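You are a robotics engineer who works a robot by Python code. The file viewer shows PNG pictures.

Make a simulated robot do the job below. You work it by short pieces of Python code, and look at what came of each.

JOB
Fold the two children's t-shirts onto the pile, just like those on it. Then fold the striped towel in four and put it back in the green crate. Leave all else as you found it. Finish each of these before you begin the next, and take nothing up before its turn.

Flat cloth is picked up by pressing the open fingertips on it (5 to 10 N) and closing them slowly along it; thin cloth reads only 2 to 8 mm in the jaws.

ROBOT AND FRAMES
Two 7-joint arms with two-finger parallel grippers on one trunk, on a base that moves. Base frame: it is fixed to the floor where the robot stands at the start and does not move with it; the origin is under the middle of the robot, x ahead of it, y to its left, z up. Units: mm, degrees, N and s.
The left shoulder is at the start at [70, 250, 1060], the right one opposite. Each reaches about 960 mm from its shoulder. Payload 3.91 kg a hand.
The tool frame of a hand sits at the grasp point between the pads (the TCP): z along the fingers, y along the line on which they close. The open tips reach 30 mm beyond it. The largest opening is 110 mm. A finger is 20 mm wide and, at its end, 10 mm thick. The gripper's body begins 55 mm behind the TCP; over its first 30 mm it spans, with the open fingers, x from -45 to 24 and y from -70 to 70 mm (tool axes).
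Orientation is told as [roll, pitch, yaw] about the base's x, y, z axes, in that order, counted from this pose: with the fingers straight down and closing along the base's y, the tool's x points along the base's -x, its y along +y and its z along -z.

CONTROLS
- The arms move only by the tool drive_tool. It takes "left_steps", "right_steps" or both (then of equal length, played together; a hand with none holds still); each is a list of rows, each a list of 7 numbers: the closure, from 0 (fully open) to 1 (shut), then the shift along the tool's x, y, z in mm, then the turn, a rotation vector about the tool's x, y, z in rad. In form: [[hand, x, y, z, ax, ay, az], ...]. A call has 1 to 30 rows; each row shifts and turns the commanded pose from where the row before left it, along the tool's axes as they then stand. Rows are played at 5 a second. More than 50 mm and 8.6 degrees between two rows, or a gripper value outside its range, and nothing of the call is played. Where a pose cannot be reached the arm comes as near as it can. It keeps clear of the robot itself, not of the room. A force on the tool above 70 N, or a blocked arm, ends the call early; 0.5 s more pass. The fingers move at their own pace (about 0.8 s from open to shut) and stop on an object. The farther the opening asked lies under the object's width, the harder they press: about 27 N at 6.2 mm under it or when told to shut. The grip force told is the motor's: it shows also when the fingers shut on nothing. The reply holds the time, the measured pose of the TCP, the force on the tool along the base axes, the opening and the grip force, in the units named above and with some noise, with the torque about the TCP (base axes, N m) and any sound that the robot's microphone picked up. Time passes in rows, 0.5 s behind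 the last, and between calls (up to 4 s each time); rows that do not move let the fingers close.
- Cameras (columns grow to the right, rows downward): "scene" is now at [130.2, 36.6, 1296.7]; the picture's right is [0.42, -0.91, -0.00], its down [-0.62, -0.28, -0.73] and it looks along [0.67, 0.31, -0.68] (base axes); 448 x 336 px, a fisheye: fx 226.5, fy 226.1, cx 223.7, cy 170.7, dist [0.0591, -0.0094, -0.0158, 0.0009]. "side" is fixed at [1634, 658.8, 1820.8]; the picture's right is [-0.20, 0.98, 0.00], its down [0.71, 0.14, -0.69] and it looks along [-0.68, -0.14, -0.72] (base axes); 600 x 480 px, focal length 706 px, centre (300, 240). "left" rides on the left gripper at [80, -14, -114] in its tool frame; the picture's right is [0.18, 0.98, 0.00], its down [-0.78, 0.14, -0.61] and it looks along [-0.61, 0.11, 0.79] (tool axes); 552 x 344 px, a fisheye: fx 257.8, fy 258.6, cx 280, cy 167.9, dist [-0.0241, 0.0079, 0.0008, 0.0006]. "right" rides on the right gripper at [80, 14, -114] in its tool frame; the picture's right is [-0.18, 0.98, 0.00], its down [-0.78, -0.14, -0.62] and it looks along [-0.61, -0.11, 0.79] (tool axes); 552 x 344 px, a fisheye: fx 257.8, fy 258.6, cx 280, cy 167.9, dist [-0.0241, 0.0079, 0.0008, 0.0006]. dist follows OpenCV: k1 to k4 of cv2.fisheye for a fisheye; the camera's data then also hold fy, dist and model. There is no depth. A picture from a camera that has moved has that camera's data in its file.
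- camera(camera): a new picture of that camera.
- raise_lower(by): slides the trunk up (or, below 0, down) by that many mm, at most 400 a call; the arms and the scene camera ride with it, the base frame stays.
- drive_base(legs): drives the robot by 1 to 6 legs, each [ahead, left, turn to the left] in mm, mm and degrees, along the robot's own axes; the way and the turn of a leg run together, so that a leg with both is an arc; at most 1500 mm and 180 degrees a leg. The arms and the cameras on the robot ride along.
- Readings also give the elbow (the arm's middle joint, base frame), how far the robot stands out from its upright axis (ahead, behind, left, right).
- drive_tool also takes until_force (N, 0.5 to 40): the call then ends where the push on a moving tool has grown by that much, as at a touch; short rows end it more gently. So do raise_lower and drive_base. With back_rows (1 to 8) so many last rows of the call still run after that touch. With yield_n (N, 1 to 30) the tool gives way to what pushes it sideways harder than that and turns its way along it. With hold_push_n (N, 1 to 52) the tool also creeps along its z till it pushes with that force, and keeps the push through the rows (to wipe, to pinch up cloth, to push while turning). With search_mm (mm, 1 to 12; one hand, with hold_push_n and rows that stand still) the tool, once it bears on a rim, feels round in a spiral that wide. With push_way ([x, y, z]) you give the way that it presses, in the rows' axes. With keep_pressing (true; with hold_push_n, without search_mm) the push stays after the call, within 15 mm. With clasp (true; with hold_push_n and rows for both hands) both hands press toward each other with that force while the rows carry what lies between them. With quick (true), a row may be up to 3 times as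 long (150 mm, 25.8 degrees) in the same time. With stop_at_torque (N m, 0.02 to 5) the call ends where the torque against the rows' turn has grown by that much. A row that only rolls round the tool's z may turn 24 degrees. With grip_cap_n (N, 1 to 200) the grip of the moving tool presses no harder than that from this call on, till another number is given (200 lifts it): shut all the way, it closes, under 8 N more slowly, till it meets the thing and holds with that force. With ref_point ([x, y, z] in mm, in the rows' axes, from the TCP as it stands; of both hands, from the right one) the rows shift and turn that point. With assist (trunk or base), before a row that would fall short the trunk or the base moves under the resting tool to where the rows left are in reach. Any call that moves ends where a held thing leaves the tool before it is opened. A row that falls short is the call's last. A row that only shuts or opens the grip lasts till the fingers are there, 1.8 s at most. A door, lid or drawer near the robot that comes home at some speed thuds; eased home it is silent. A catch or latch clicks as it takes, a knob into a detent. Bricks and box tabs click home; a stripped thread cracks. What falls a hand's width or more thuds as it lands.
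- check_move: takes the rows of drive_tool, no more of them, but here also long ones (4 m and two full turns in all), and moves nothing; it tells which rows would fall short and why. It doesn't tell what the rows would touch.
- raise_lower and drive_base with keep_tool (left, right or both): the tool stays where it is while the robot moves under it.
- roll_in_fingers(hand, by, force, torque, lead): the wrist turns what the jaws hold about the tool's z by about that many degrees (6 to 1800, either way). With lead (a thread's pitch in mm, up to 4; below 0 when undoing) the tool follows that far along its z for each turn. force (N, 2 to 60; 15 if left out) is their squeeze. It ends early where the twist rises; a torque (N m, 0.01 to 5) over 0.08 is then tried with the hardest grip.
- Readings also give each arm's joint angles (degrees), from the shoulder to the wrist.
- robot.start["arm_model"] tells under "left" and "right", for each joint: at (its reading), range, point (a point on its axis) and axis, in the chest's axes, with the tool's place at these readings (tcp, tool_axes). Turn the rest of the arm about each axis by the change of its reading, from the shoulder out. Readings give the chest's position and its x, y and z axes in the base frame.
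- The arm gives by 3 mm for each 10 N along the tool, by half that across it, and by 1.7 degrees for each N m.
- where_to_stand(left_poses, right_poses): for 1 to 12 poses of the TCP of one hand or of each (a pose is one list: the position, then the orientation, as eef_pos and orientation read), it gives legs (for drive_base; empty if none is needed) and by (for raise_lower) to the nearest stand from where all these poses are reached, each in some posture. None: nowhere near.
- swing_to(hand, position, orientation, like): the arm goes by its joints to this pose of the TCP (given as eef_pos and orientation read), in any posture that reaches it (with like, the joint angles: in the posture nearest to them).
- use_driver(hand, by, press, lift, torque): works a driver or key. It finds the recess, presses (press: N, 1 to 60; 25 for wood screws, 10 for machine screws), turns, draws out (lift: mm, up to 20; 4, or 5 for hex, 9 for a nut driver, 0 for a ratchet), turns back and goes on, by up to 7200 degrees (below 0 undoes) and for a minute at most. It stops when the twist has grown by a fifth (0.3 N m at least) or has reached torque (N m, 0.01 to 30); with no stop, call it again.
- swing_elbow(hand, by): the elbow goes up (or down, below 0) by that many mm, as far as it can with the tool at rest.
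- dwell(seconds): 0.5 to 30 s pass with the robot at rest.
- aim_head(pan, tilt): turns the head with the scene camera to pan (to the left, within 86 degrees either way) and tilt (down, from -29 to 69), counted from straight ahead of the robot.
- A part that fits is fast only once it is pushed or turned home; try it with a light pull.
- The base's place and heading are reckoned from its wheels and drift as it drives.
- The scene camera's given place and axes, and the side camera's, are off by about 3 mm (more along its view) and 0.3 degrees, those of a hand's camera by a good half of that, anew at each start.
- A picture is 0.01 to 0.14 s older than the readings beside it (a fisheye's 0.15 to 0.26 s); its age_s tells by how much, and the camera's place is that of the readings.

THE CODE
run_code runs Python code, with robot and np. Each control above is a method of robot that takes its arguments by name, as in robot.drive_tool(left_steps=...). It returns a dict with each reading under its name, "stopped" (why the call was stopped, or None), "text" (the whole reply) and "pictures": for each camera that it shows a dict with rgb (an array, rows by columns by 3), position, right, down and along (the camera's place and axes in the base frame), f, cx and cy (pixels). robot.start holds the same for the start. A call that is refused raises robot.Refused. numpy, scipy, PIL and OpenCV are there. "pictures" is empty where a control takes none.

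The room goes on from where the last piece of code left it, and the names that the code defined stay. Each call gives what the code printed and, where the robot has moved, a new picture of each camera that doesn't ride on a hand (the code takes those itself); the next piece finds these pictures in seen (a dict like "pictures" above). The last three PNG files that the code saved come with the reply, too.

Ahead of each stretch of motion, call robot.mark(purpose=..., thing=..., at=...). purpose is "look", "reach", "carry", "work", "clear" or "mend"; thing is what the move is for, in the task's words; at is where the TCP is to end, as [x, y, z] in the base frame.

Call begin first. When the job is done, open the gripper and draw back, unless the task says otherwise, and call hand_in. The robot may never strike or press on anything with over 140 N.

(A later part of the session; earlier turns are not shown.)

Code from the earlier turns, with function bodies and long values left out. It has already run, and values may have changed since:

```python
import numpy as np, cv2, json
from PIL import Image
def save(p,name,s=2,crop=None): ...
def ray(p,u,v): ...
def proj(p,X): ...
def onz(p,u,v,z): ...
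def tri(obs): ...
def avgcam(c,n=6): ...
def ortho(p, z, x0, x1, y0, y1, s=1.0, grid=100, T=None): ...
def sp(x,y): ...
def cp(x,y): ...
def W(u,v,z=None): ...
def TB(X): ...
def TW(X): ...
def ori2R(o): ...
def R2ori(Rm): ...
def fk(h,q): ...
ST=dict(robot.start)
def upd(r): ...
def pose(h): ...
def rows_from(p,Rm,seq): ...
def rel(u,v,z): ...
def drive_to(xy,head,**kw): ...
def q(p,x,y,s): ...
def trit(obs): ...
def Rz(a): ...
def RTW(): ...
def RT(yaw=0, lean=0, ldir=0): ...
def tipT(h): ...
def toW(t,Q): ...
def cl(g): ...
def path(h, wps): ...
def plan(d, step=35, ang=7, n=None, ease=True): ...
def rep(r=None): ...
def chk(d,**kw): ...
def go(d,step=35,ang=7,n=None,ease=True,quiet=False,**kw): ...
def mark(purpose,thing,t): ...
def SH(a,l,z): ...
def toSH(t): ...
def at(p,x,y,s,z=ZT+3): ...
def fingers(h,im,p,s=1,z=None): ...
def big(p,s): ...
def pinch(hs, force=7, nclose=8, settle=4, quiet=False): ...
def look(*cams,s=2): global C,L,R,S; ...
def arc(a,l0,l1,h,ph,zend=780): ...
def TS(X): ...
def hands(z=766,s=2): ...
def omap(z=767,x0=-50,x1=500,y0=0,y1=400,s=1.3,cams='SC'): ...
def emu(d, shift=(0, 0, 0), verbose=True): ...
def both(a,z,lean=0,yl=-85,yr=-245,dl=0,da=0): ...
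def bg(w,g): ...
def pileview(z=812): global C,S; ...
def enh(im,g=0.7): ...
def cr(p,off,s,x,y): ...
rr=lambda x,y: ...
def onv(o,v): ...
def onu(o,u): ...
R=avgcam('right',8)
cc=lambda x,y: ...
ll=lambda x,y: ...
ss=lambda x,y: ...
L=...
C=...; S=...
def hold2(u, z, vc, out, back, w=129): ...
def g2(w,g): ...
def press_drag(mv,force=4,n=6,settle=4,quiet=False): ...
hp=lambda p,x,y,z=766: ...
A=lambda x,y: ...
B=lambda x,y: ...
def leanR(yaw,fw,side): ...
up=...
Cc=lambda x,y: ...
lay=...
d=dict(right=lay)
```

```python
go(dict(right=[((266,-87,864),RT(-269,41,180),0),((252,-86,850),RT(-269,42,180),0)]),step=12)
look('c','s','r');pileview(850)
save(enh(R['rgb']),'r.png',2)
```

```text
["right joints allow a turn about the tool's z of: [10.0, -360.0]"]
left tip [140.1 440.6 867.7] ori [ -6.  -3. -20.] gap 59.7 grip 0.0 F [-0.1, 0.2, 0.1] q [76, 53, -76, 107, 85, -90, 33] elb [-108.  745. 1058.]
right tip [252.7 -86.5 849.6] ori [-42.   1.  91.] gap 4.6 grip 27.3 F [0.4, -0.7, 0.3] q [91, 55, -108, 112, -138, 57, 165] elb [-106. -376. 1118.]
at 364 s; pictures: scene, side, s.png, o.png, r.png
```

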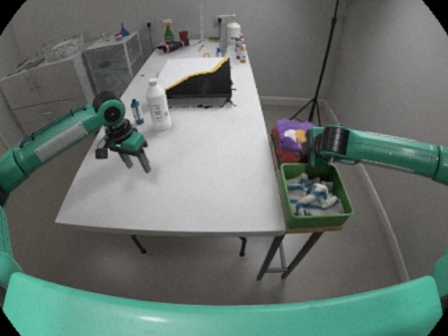

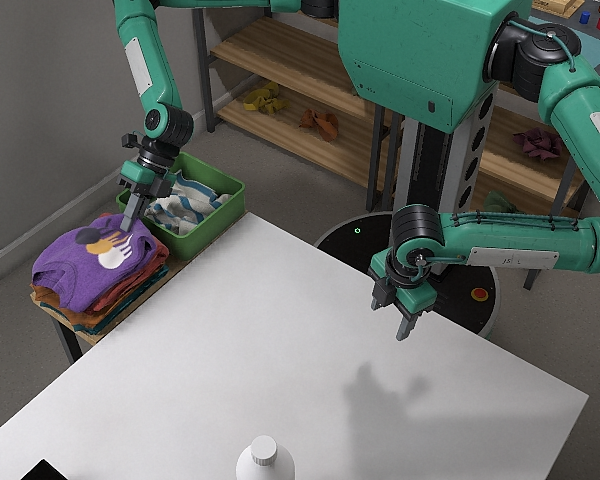

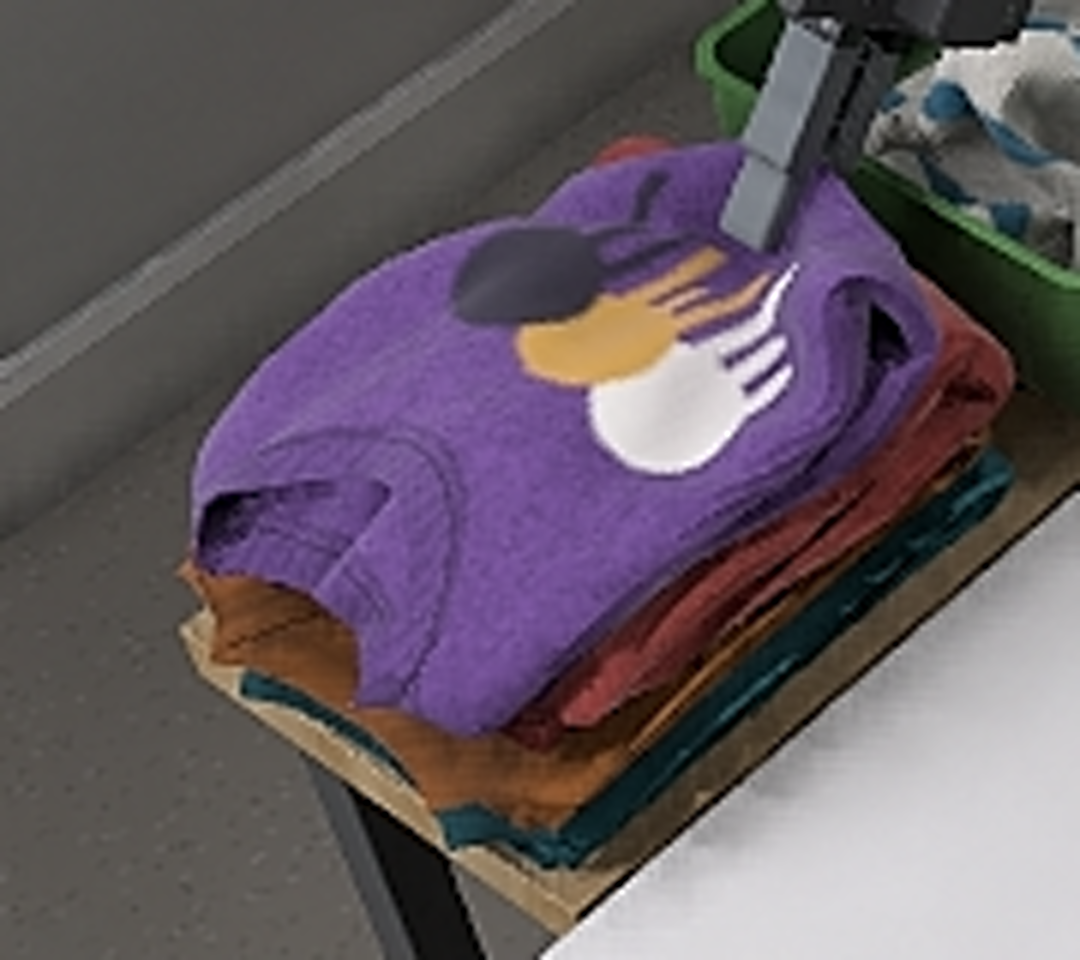

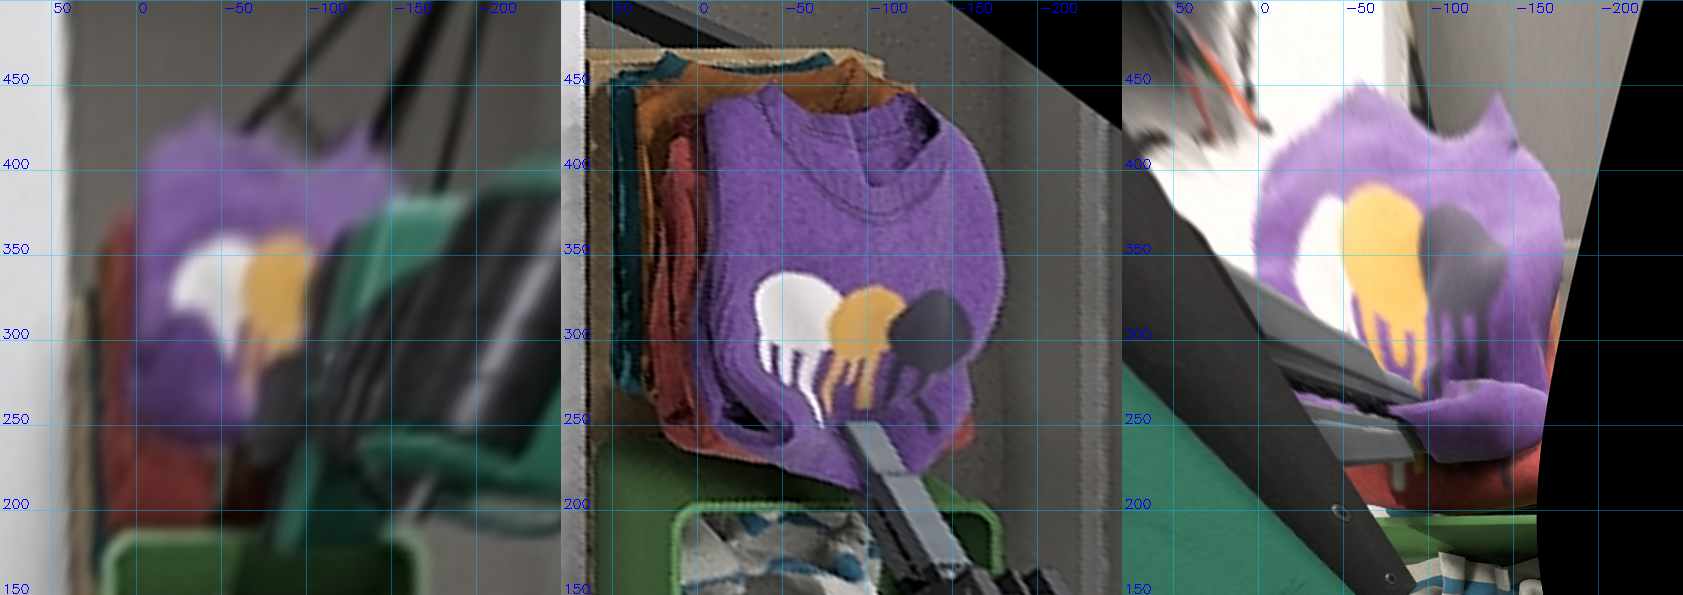

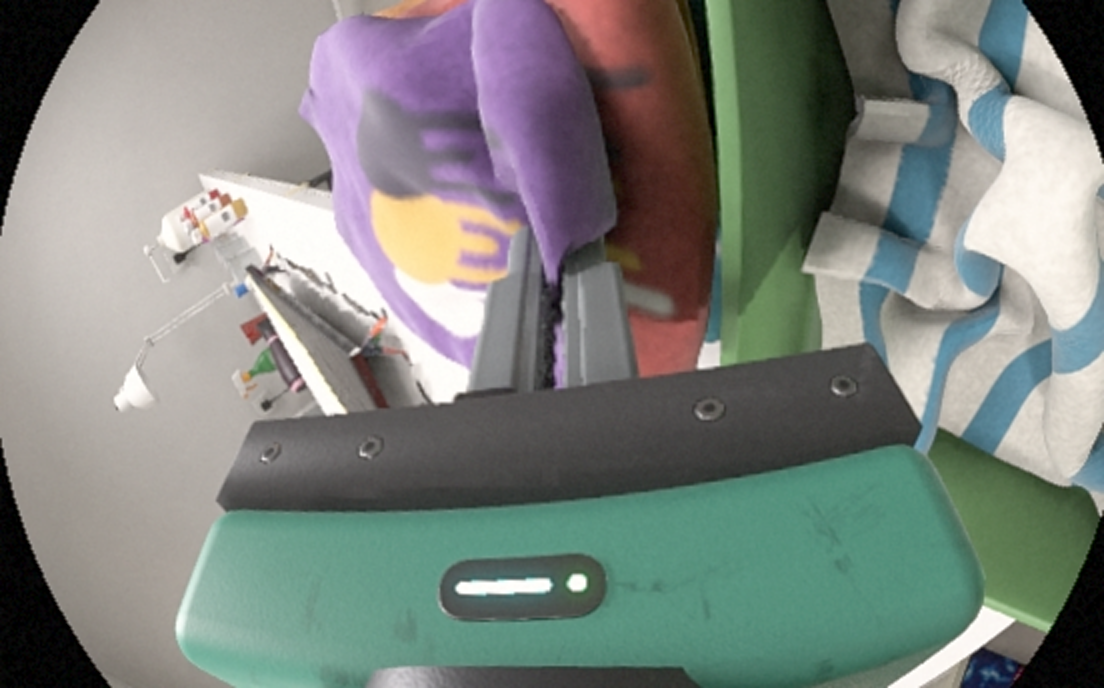

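```python
mark('clear','purple t-shirt on the pile',(240,-87,940))
d=dict(right=[((262,-86,860),RT(-269,42,180),34),((244,-86,869),RT(-268,42,180),36),((228,-86,897),RT(-262,38,180),44),((250,-87,945),RT(-232,24,180),66),((305,-88,950),RT(-185,10,180),84)])
if chk(d,step=25): go(d,step=25)
look('c','s','r');pileview(850)
save(enh(R['rgb']),'r.png',2)
```

```text
19 rows: every row is in reach
["right joints allow a turn about the tool's z of: [130.0, -210.0]"]
left tip [140.  440.7 867.3] ori [ -6.  -3. -20.] gap 59.7 grip 0.0 F [-0.2, 0.3, 0.0] q [75, 53, -76, 107, 85, -89, 33] elb [-108.  745. 1060.]
right tip [304.6 -88.7 949.8] ori [ -1.  10. 175.] gap 84.4 grip 0.1 F [-0.2, -0.4, 0.4] q [104, 40, -105, 79, -85, 78, 44] elb [ -41. -302. 1193.]
at 368 s; pictures: scene, side, s.png, o.png, r.png
```

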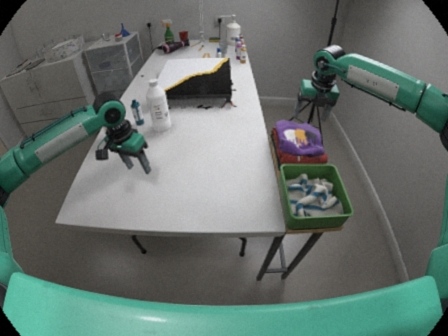

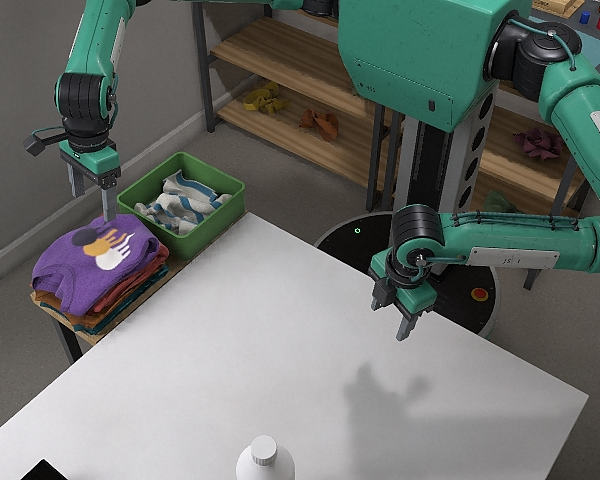

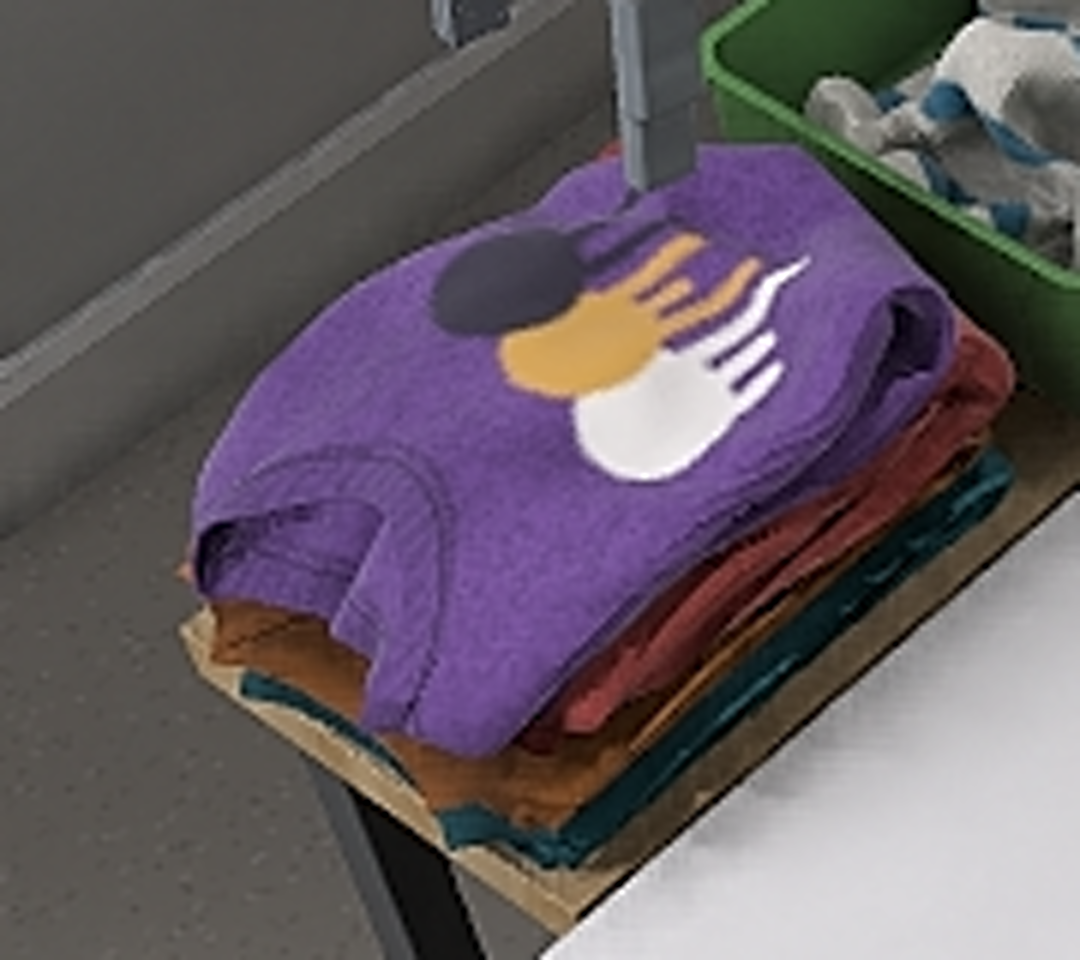

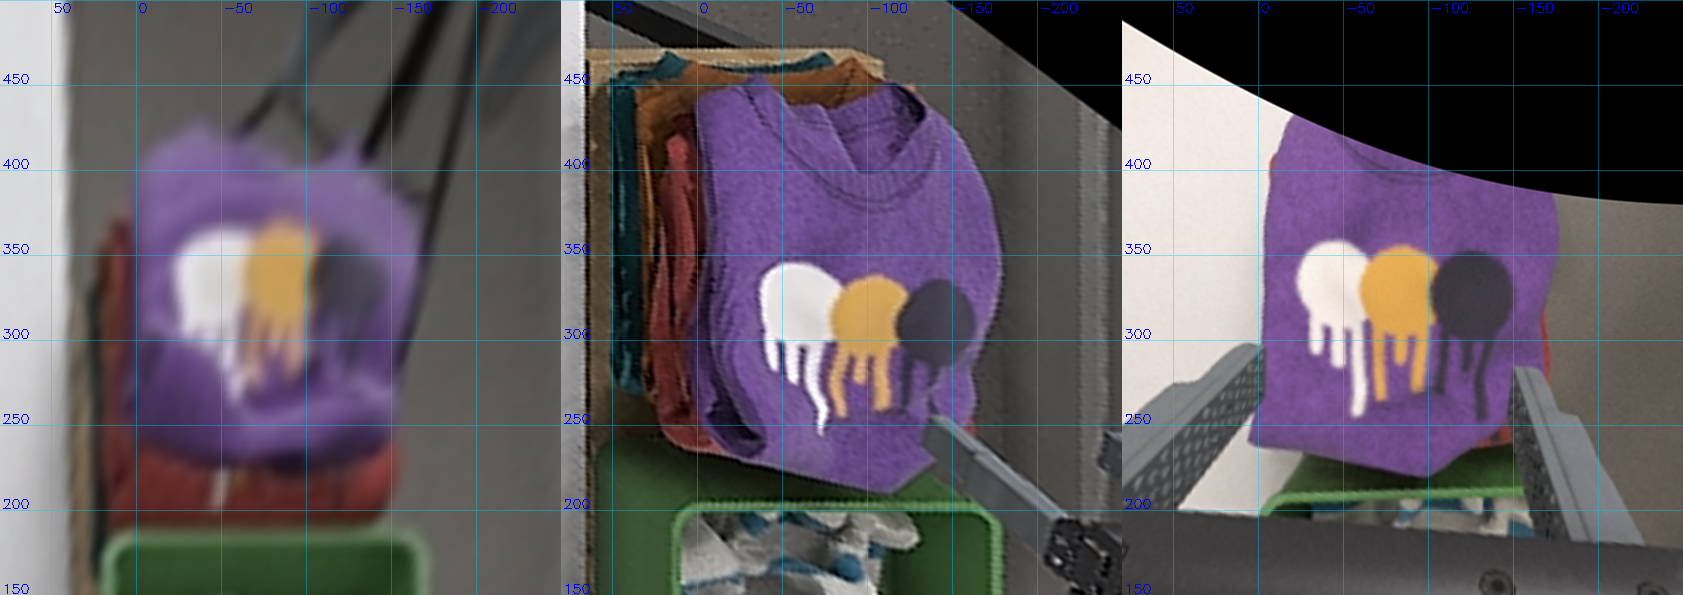

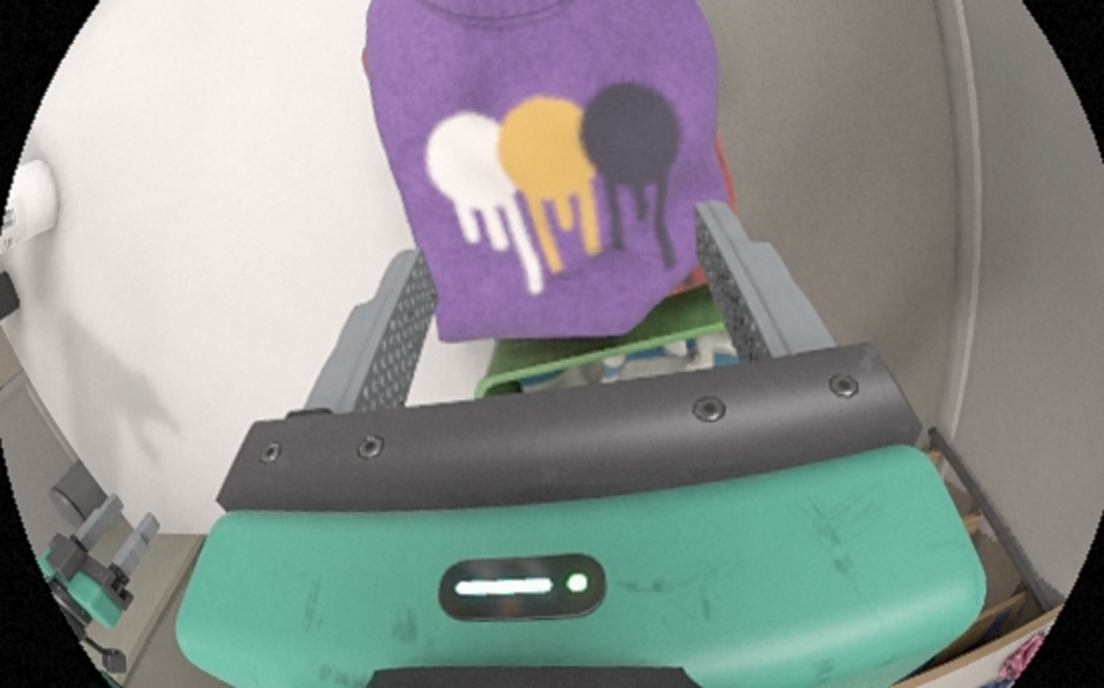

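```python
Sx=lambda x,y:cr(S,(20,195),1080/165.,x,y)
```

```text
at 368 s; pictures: none, as the robot has not moved
```

```python
Sx=lambda x,y:cr(S,(0,190),6,x,y)
for n,a,b in [('white drip',(807,262),(535,290)),('yel drip1',(752,260),(557,270)),('yel drip3',(700,237),(595,253)),('dark ctr',(508,282),(630,133)),('white ctr',(652,415),(470,160)),('yel ctr',(580,342),(548,146)),('neck',(445,490),(497,31)),('fold mid',(797,150),(628,332)),('fold left',(940,295),(440,340)),('w/y notch',(577,398),(503,122)),('y/d notch',(500,335),(585,108))]:
    print(n,trit([Sx(*a),q(R,*b,2)]))
save(enh(C['rgb']),'c.png',8,crop=(250,100,360,190))
```

```text
white drip (array([258. , -59.7, 863.2]), [[-1.5, 1.5], [0.2, 3.7]])
yel drip1 (array([267.1, -73.9, 864. ]), [[-1.2, 1.1], [0.1, 2.9]])
yel drip3 (array([270.8, -94.3, 864.4]), [[-1.5, 1.2], [0.0, 3.6]])
dark ctr (array([ 325.1, -123. ,  871.7]), [[-2.3, 1.0], [-0.9, 4.8]])
white ctr (array([332.4, -48.7, 866. ]), [[-1.5, 0.8], [-0.3, 3.1]])
yel ctr (array([328.3, -85.9, 870.5]), [[-2.1, 1.0], [-0.6, 4.4]])
neck (array([388.8, -78. , 864. ]), [[-1.4, 0.4], [-0.6, 2.5]])
fold mid (array([ 221.7, -101.6,  860.4]), [[-1.0, 1.3], [0.4, 2.9]])
fold left (array([249.2,  -5.6, 875.7]), [[-0.9, 1.1], [0.3, 2.5]])
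w/y notch (array([344.6, -69.2, 870.4]), [[-2.2, 1.0], [-0.6, 4.4]])
y/d notch (array([ 341.6, -106.5,  872.7]), [[-2.0, 0.8], [-0.8, 4.1]])
at 368 s; pictures: c.png
```

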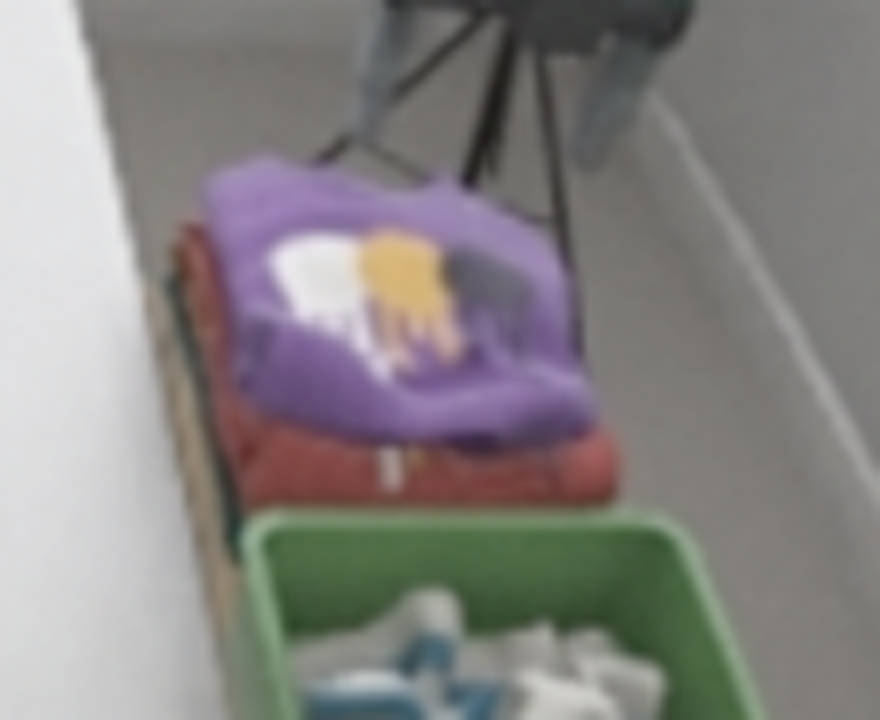

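```python
mark('work','purple t-shirt: pat it flat on the pile',(385,-88,840))
def pat(u,v,lean,ztop,zlow,f=7,g0=84,g1=106):
    Rr=RT(-180,lean,180)
    go(dict(right=[((u-6,v,ztop+22),Rr,g0),((u,v,ztop),Rr,g0)]),quiet=True)
    r=go(dict(right=[((u,v,zlow),Rr,g0)]),step=10,ease=False,until_force=f,quiet=True)
    t=tipT('right')[0];print('pressed',t.round(1),r['stopped'],ST['right_contact_force'])
    go(dict(right=[((u,v,t[2]+2),Rr,g1-4),((u,v,t[2]+12),Rr,g1),((u-10,v,ztop+15),Rr,g1)]),step=20,quiet=True)
pat(384,-88,12,872,825)
mark('work','purple t-shirt: pat it flat on the pile',(275,-82,840))
pat(274,-80,6,878,825)
mark('clear','purple t-shirt on the pile',(200,-88,960))
go(dict(right=[((215,-88,965),RT(-180,8,180),70)]))
look('c','s','r');pileview(850)
save(enh(R['rgb']),'r.png',2)
```

```text
pressed [384.7 -87.7 827.3] None [-0.2, -0.8, 5.5]
pressed [274.5 -79.1 828.1] None [-0.7, -0.5, 6.4]
["right joints allow a turn about the tool's z of: [120.0, -220.0]"]
left tip [139.8 440.7 867.5] ori [ -6.  -3. -20.] gap 59.7 grip 0.1 F [0.0, 0.1, -0.2] q [75, 53, -76, 107, 85, -89, 33] elb [-108.  744. 1061.]
right tip [215.3 -88.1 964.8] ori [  0.   8. 180.] gap 70.3 grip 0.1 F [-0.3, -0.7, 0.0] q [108, 48, -105, 97, -84, 81, 48] elb [ -83. -347. 1203.]
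at 379 s; pictures: scene, side, s.png, o.png, r.png
```

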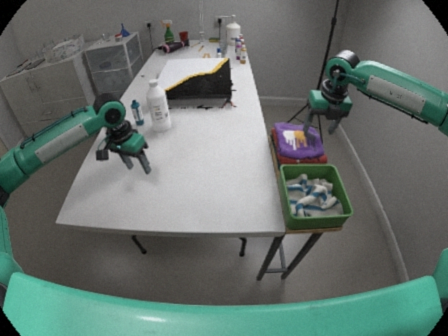

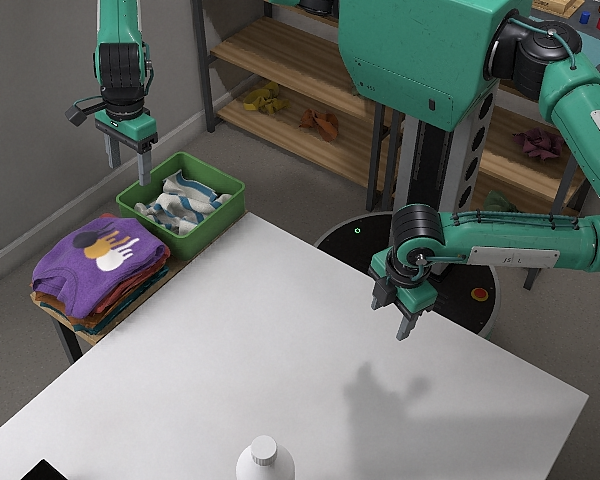

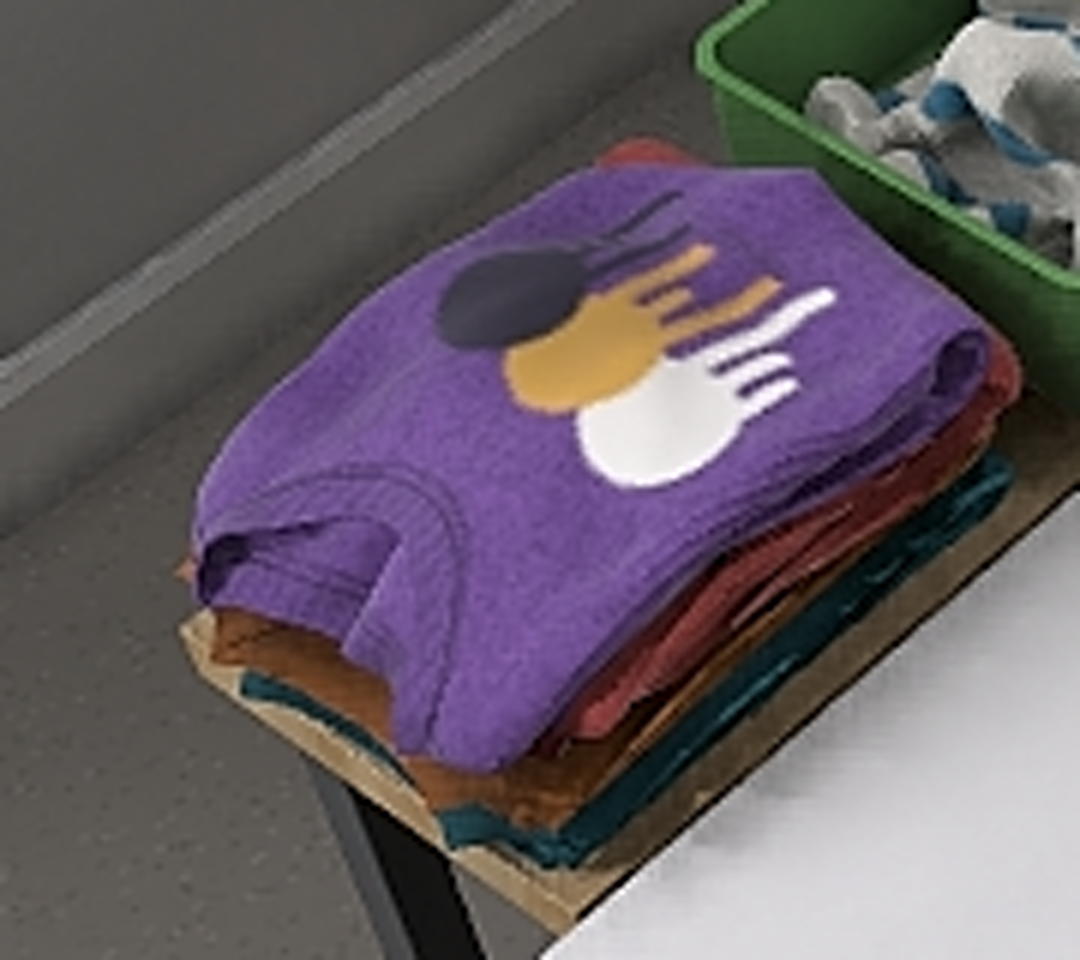

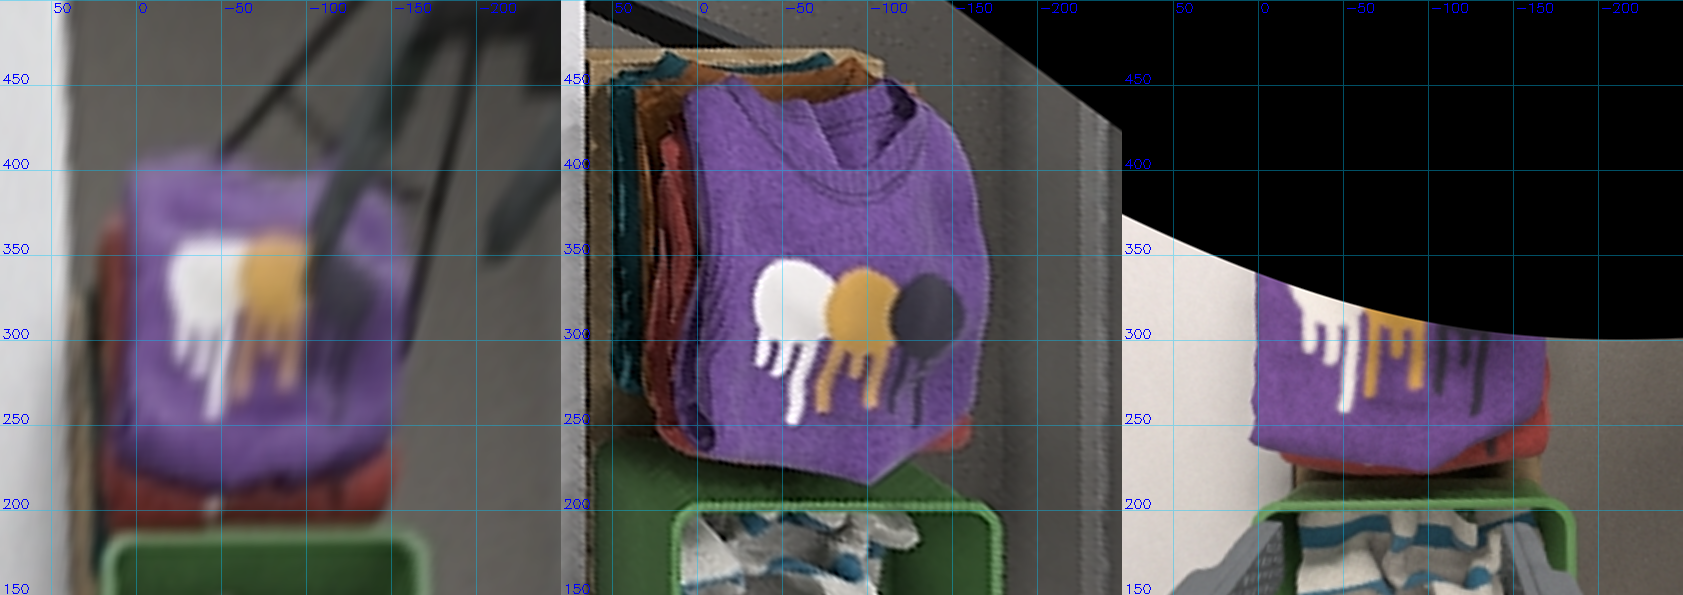

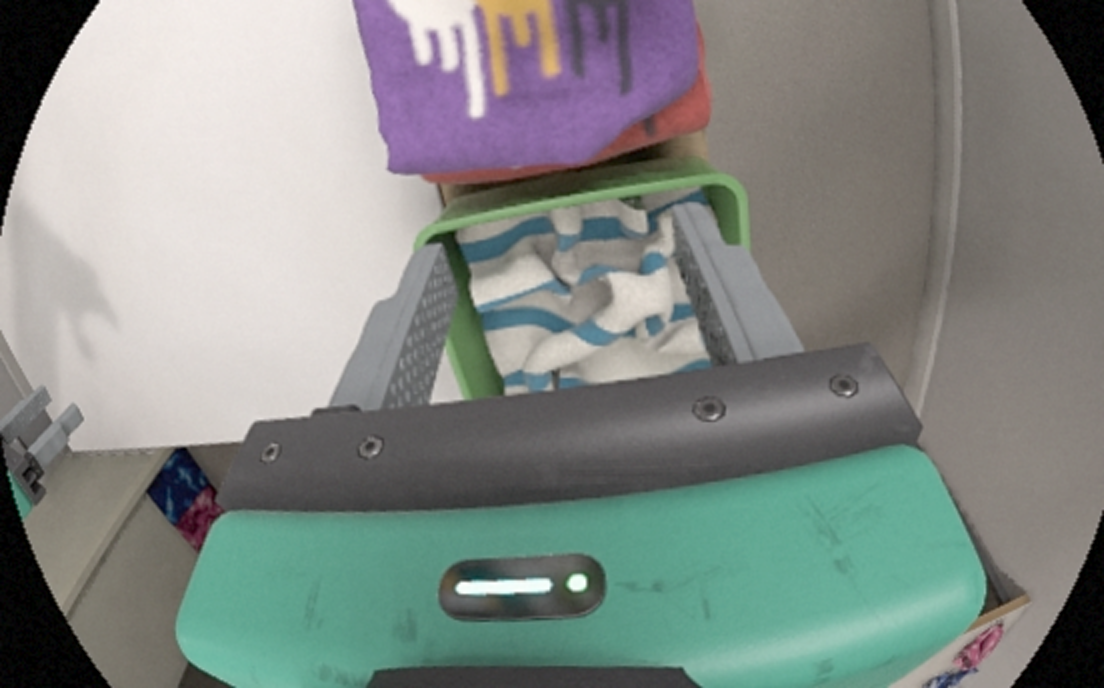

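```python
for n,a,b in [('white drip',(832,294),(477,115)),('yel drip1',(775,282),(501,93)),('yel drip3',(708,248),(552,74)),('fold mid',(812,172),(578,163)),('fold left',(978,333),(390,170))]:
    print(n,trit([Sx(*a),q(R,*b,2)]))
save(enh(S['rgb'],.8),'a.png',7,crop=(110,140,255,270))
save(enh(R['rgb'],.9),'b.png',6,crop=(200,75,385,205))
save(enh(C['rgb'],.8),'c.png',11,crop=(272,155,362,235))
```

```text
white drip (array([256.5, -50.9, 855.7]), [[-1.2, 0.5], [-0.6, 2.2]])
yel drip1 (array([265.5, -65.9, 859.6]), [[-1.0, 0.4], [-0.6, 1.9]])
yel drip3 (array([269.7, -92. , 862.4]), [[-1.3, 0.4], [-0.9, 2.3]])
fold mid (array([221.5, -96.5, 855.2]), [[-1.1, 0.6], [-0.6, 2.3]])
fold left (array([2.408e+02, 6.000e-01, 8.580e+02]), [[-0.3, 0.2], [-0.1, 0.6]])
at 379 s; pictures: a.png, b.png, c.png
```

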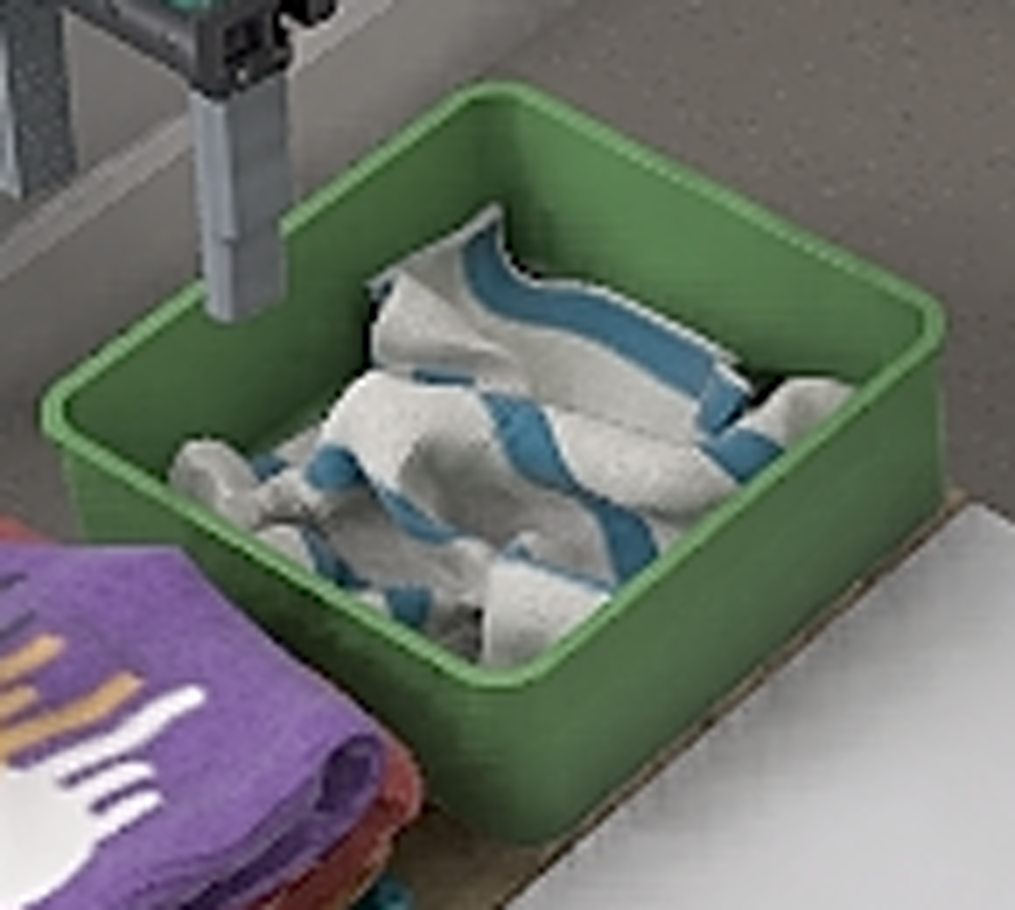

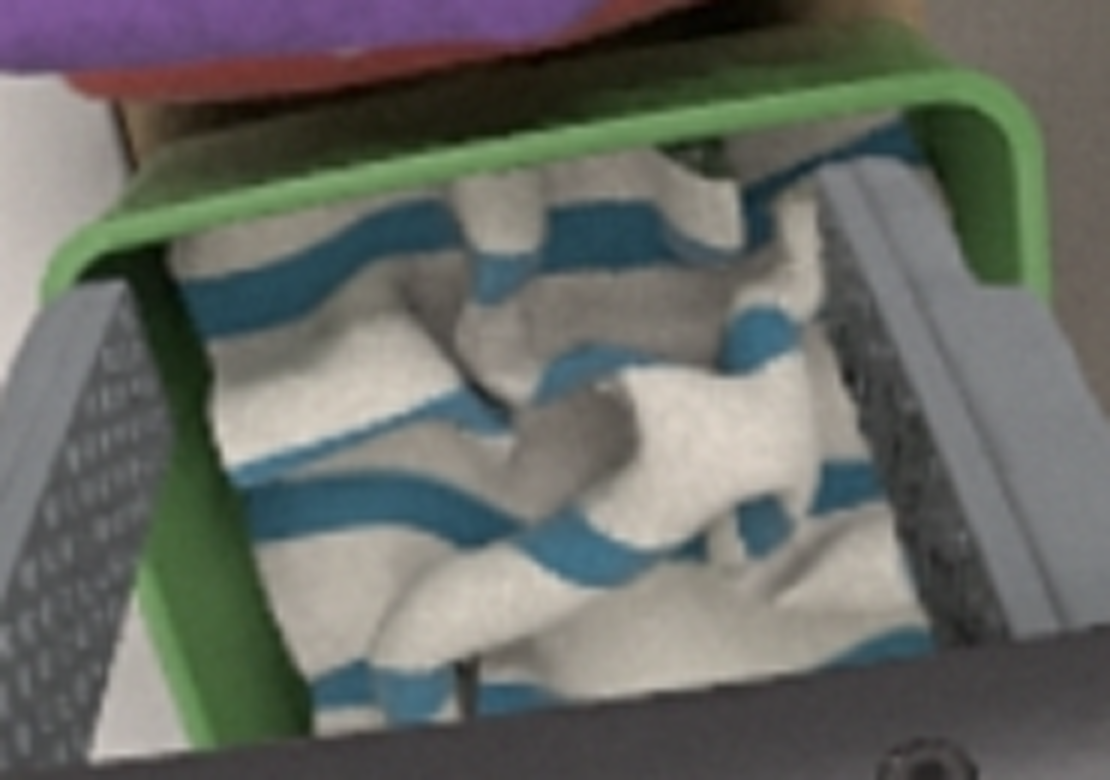

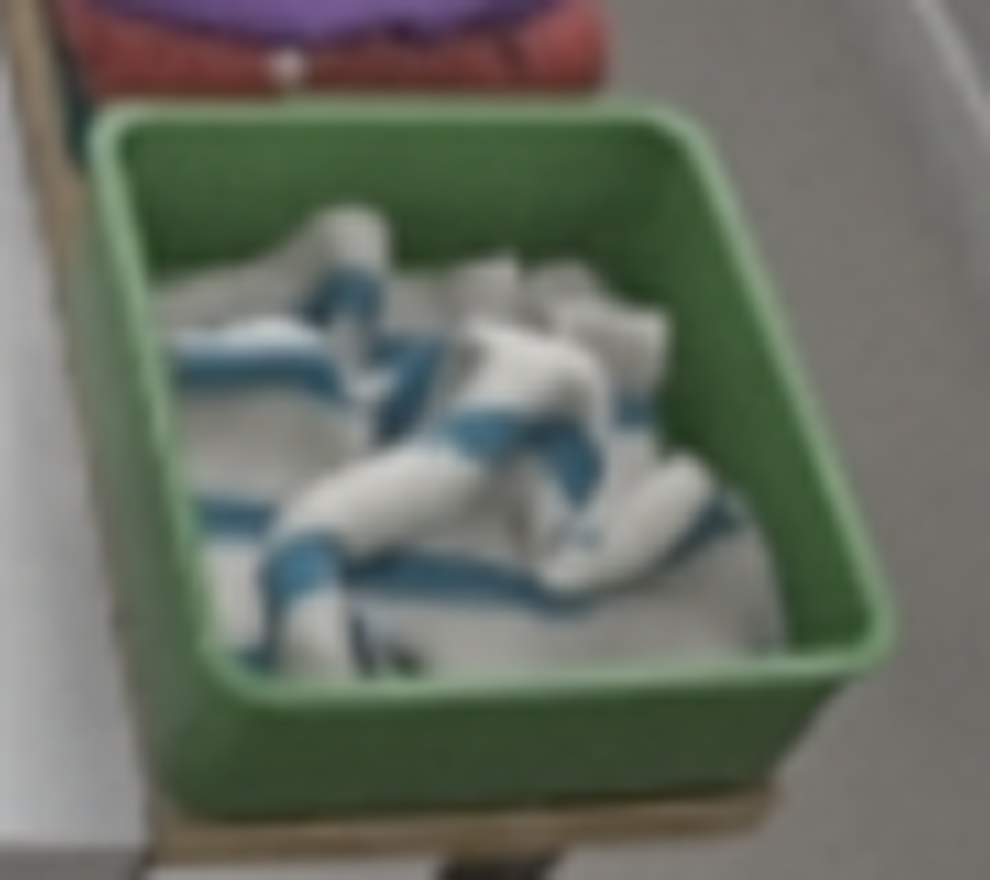

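```python
mark('reach','striped towel: two corners',(100,-90,915))
d=dict(left=[((125,230,905),RT(-55,6,95),45),((100,-18,915),RT(-90,6,90),32)],
       right=[((160,-130,945),RT(-225,6,220),50),((100,-152,915),RT(-268,6,-90),32)])
if chk(d): go(d)
look('c','s','l','r')
save(enh(L['rgb'],.85),'l.png',3.2,crop=(110,0,450,230))
save(enh(R['rgb'],.85),'r.png',3.2,crop=(110,0,450,230))
Image.fromarray(np.hstack([enh(ortho(p,780,-20,210,-205,25,3,50,TS),.85) for p in (L,R)])).save('o.png')
```

```text
17 rows: every row is in reach
["left joints allow a turn about the tool's z of: [160.0, -180.0]", "right joints allow a turn about the tool's z of: [40.0, -300.0]"]
left tip [ 99.5 -17.5 915. ] ori [  0.  -6. -90.] gap 31.9 grip 0.1 F [0.1, 0.3, 0.0] q [85, -7, -82, 78, 84, -92, -6] elb [  37.  371. 1090.]
right tip [ 100.  -152.4  914.2] ori [-0. -6. 92.] gap 32.3 grip 0.1 F [-0.2, -0.7, 0.4] q [109, 66, -111, 112, -80, 80, 132] elb [-179. -419. 1173.]
at 384 s; pictures: scene, side, l.png, r.png, o.png
```

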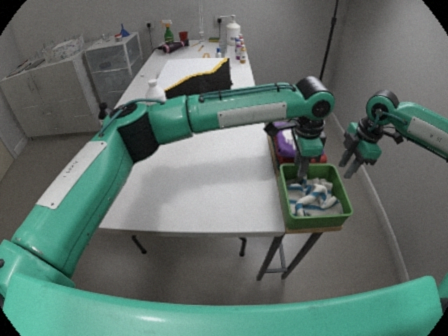

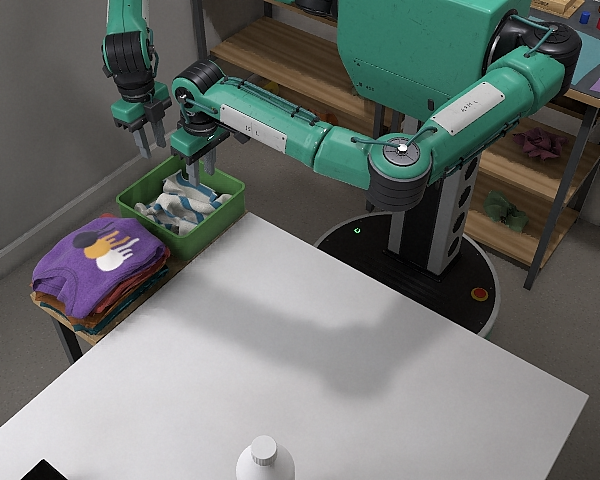

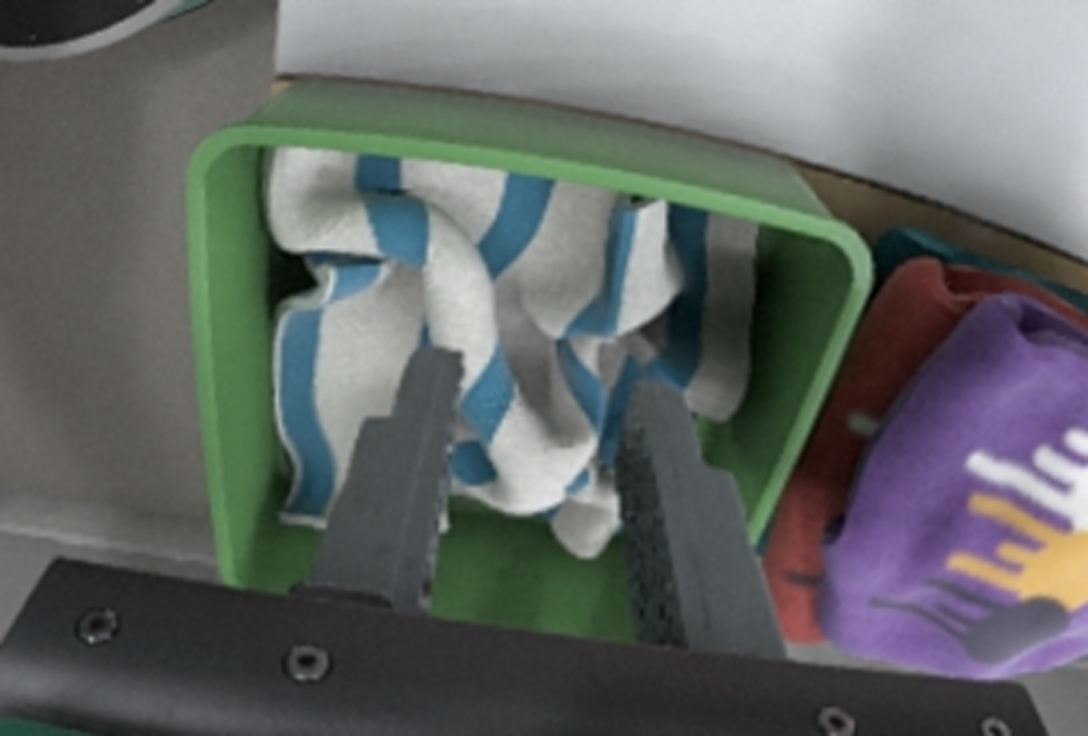

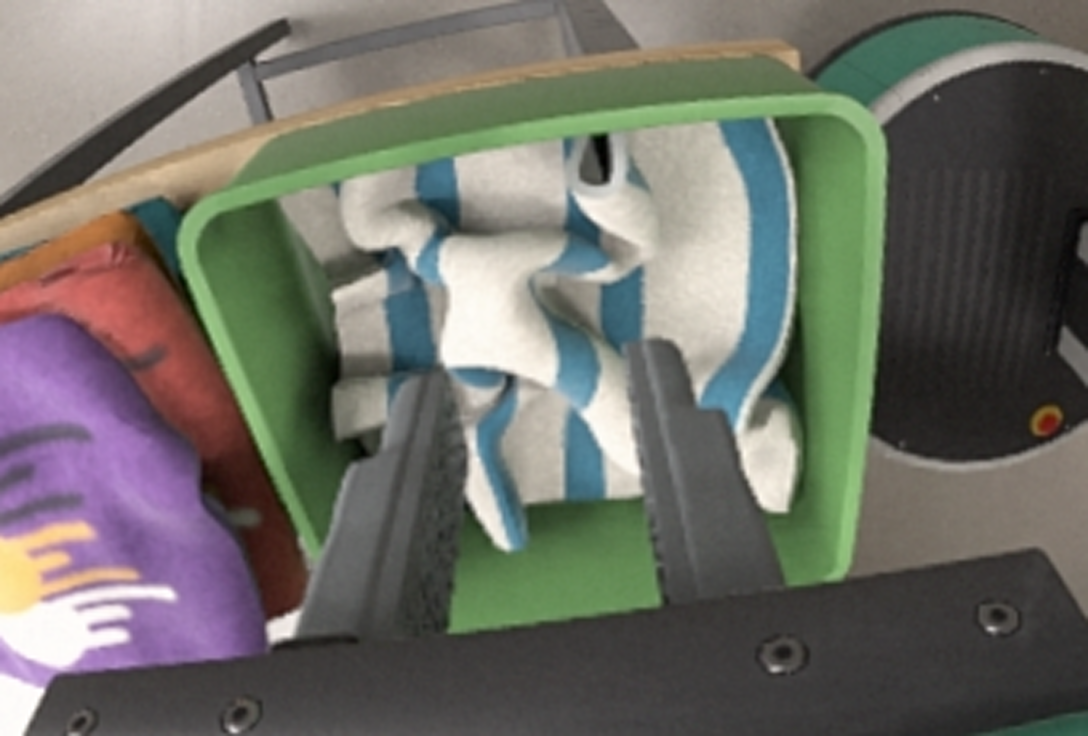

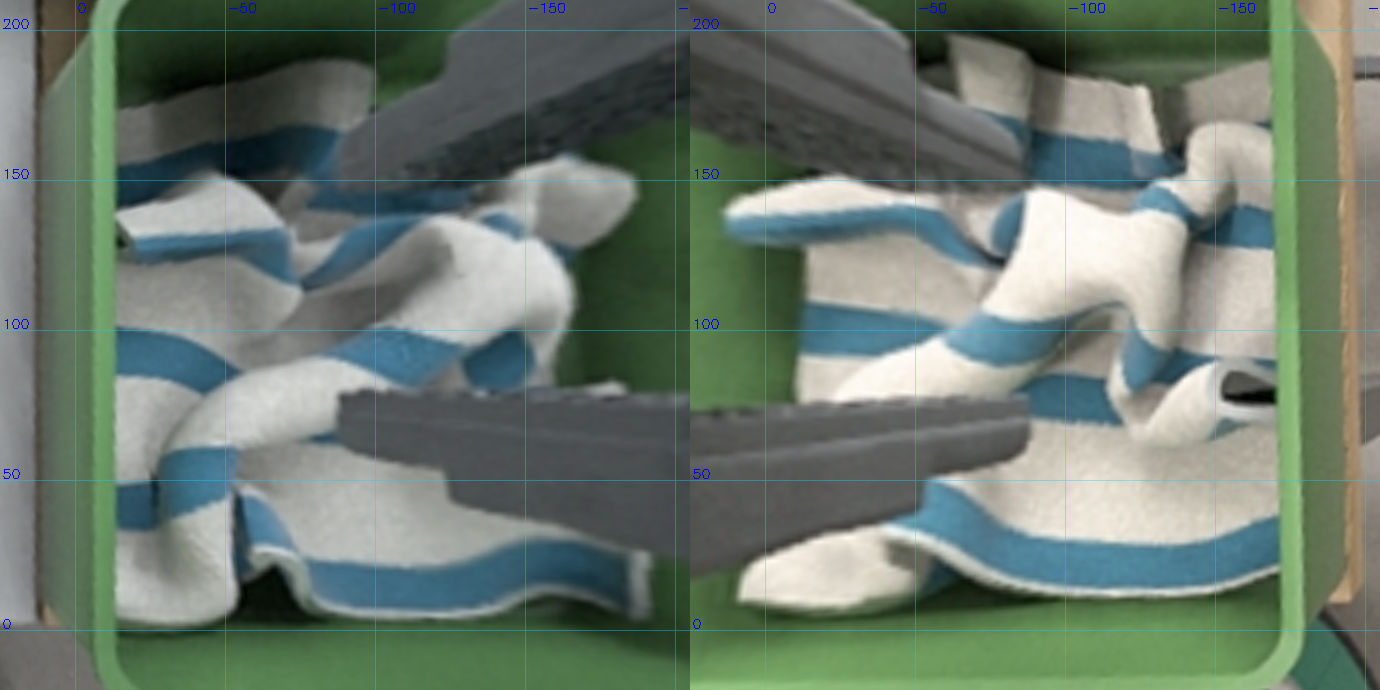

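```python
def camfrom(p0,h,tipt,Rt):
    # the camera dict of hand h as it was at another tool pose
    p,Rm=pose(h); P,Q=toW(np.array(tipt,float),Rt)
    o=dict(p0)
    o['position']=P+Q@(Rm.T@(np.array(p0['position'])-p))
    for k in('right','down','along'): o[k]=Q@(Rm.T@np.array(p0[k]))
    return o
R1=camfrom(R,'right',(215.3,-88.1,964.8),RT(-180,8,180))
b=np.array(Image.open('b.png').convert('RGB'));im=np.zeros_like(R['rgb']);im[75:205,200:385]=cv2.resize(b,(185,130),interpolation=cv2.INTER_AREA);R1['rgb']=im
Lq=lambda x,y:cr(L,(110,0),3.2,x,y);Rq=lambda x,y:cr(R,(110,0),3.2,x,y);Bq=lambda x,y:cr(R1,(200,75),6,x,y)
print('left edge, stripe3 near side',trit([Rq(605,500),Bq(255,540)]),trit([Rq(563,502),Bq(243,490)]))
print('left loop top',trit([Rq(515,548),Bq(228,470),Lq(625,212)]))
print('far edge step',trit([Rq(333,295),Bq(738,183)]))
print('right loop',trit([Rq(345,190),Lq(590,555)]))
print('hump',trit([Rq(443,362),Bq(625,372)]))
for z in (764,770):
    print(z,'FL',TB(onz(*Bq(172,245),z)).round(),'edge',TB(onz(*Lq(757,228),z)).round(),'FR',TB(onz(*Rq(280,203),z)).round(),TB(onz(*Rq(322,262),z)).round(),TB(onz(*Bq(900,112),z)).round())
for n,a in [('rim far left in',Lq(850,275)),('rim far',Lq(800,440)),('rim far R',Rq(205,245)),('rim far R2',Rq(290,480)),('rim right',Rq(450,155)),('rim left',Lq(600,185)),('rim near',Lq(215,380)),('rim near R',Rq(862,350))]:
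    print(n,TB(onz(*a,836)).round())
Image.fromarray(np.hstack([enh(ortho(p,768,90,215,-200,15,4,20,TS),.8) for p in (R1,R)])).save('o.png')
Image.fromarray(np.hstack([enh(ortho(p,768,90,215,-200,15,4,20,TS),.8) for p in (L,C)])).save('p.png')
```

```text
left edge, stripe3 near side (array([9.220e+01, 2.000e-01, 7.679e+02]), [[0.1, 0.0], [0.0, -0.0]]) (array([110. ,  -2.5, 770.9]), [[0.9, 0.8], [0.6, -1.0]])
left loop top (array([128.1, -10.6, 803.6]), [[2.5, -0.2], [1.8, 0.9], [5.2, -0.6]])
far edge step (array([ 175.6, -132.7,  794.8]), [[0.0, -0.0], [0.0, -0.0]])
right loop (array([ 152.9, -170.7,  796.7]), [[7.2, -1.9], [5.1, 1.9]])
hump (array([ 140.3, -103. ,  804.7]), [[1.1, 0.9], [0.7, -0.9]])
764 FL [174.   2. 764.] edge [179. -22. 764.] FR [ 196. -161.  764.] [ 186. -134.  764.] [ 179. -177.  764.]
770 FL [176.   0. 770.] edge [177. -20. 770.] FR [ 193. -163.  770.] [ 184. -136.  770.] [ 180. -175.  770.]
rim far left in [187.  -3. 836.]
rim far [193. -65. 836.]
rim far R [ 195. -176.  836.]
rim far R2 [197. -86. 836.]
rim right [ 120. -187.  836.]
rim left [110.   6. 836.]
rim near [  1. -76. 836.]
rim near R [   4. -110.  836.]
at 384 s; pictures: o.png, p.png
```

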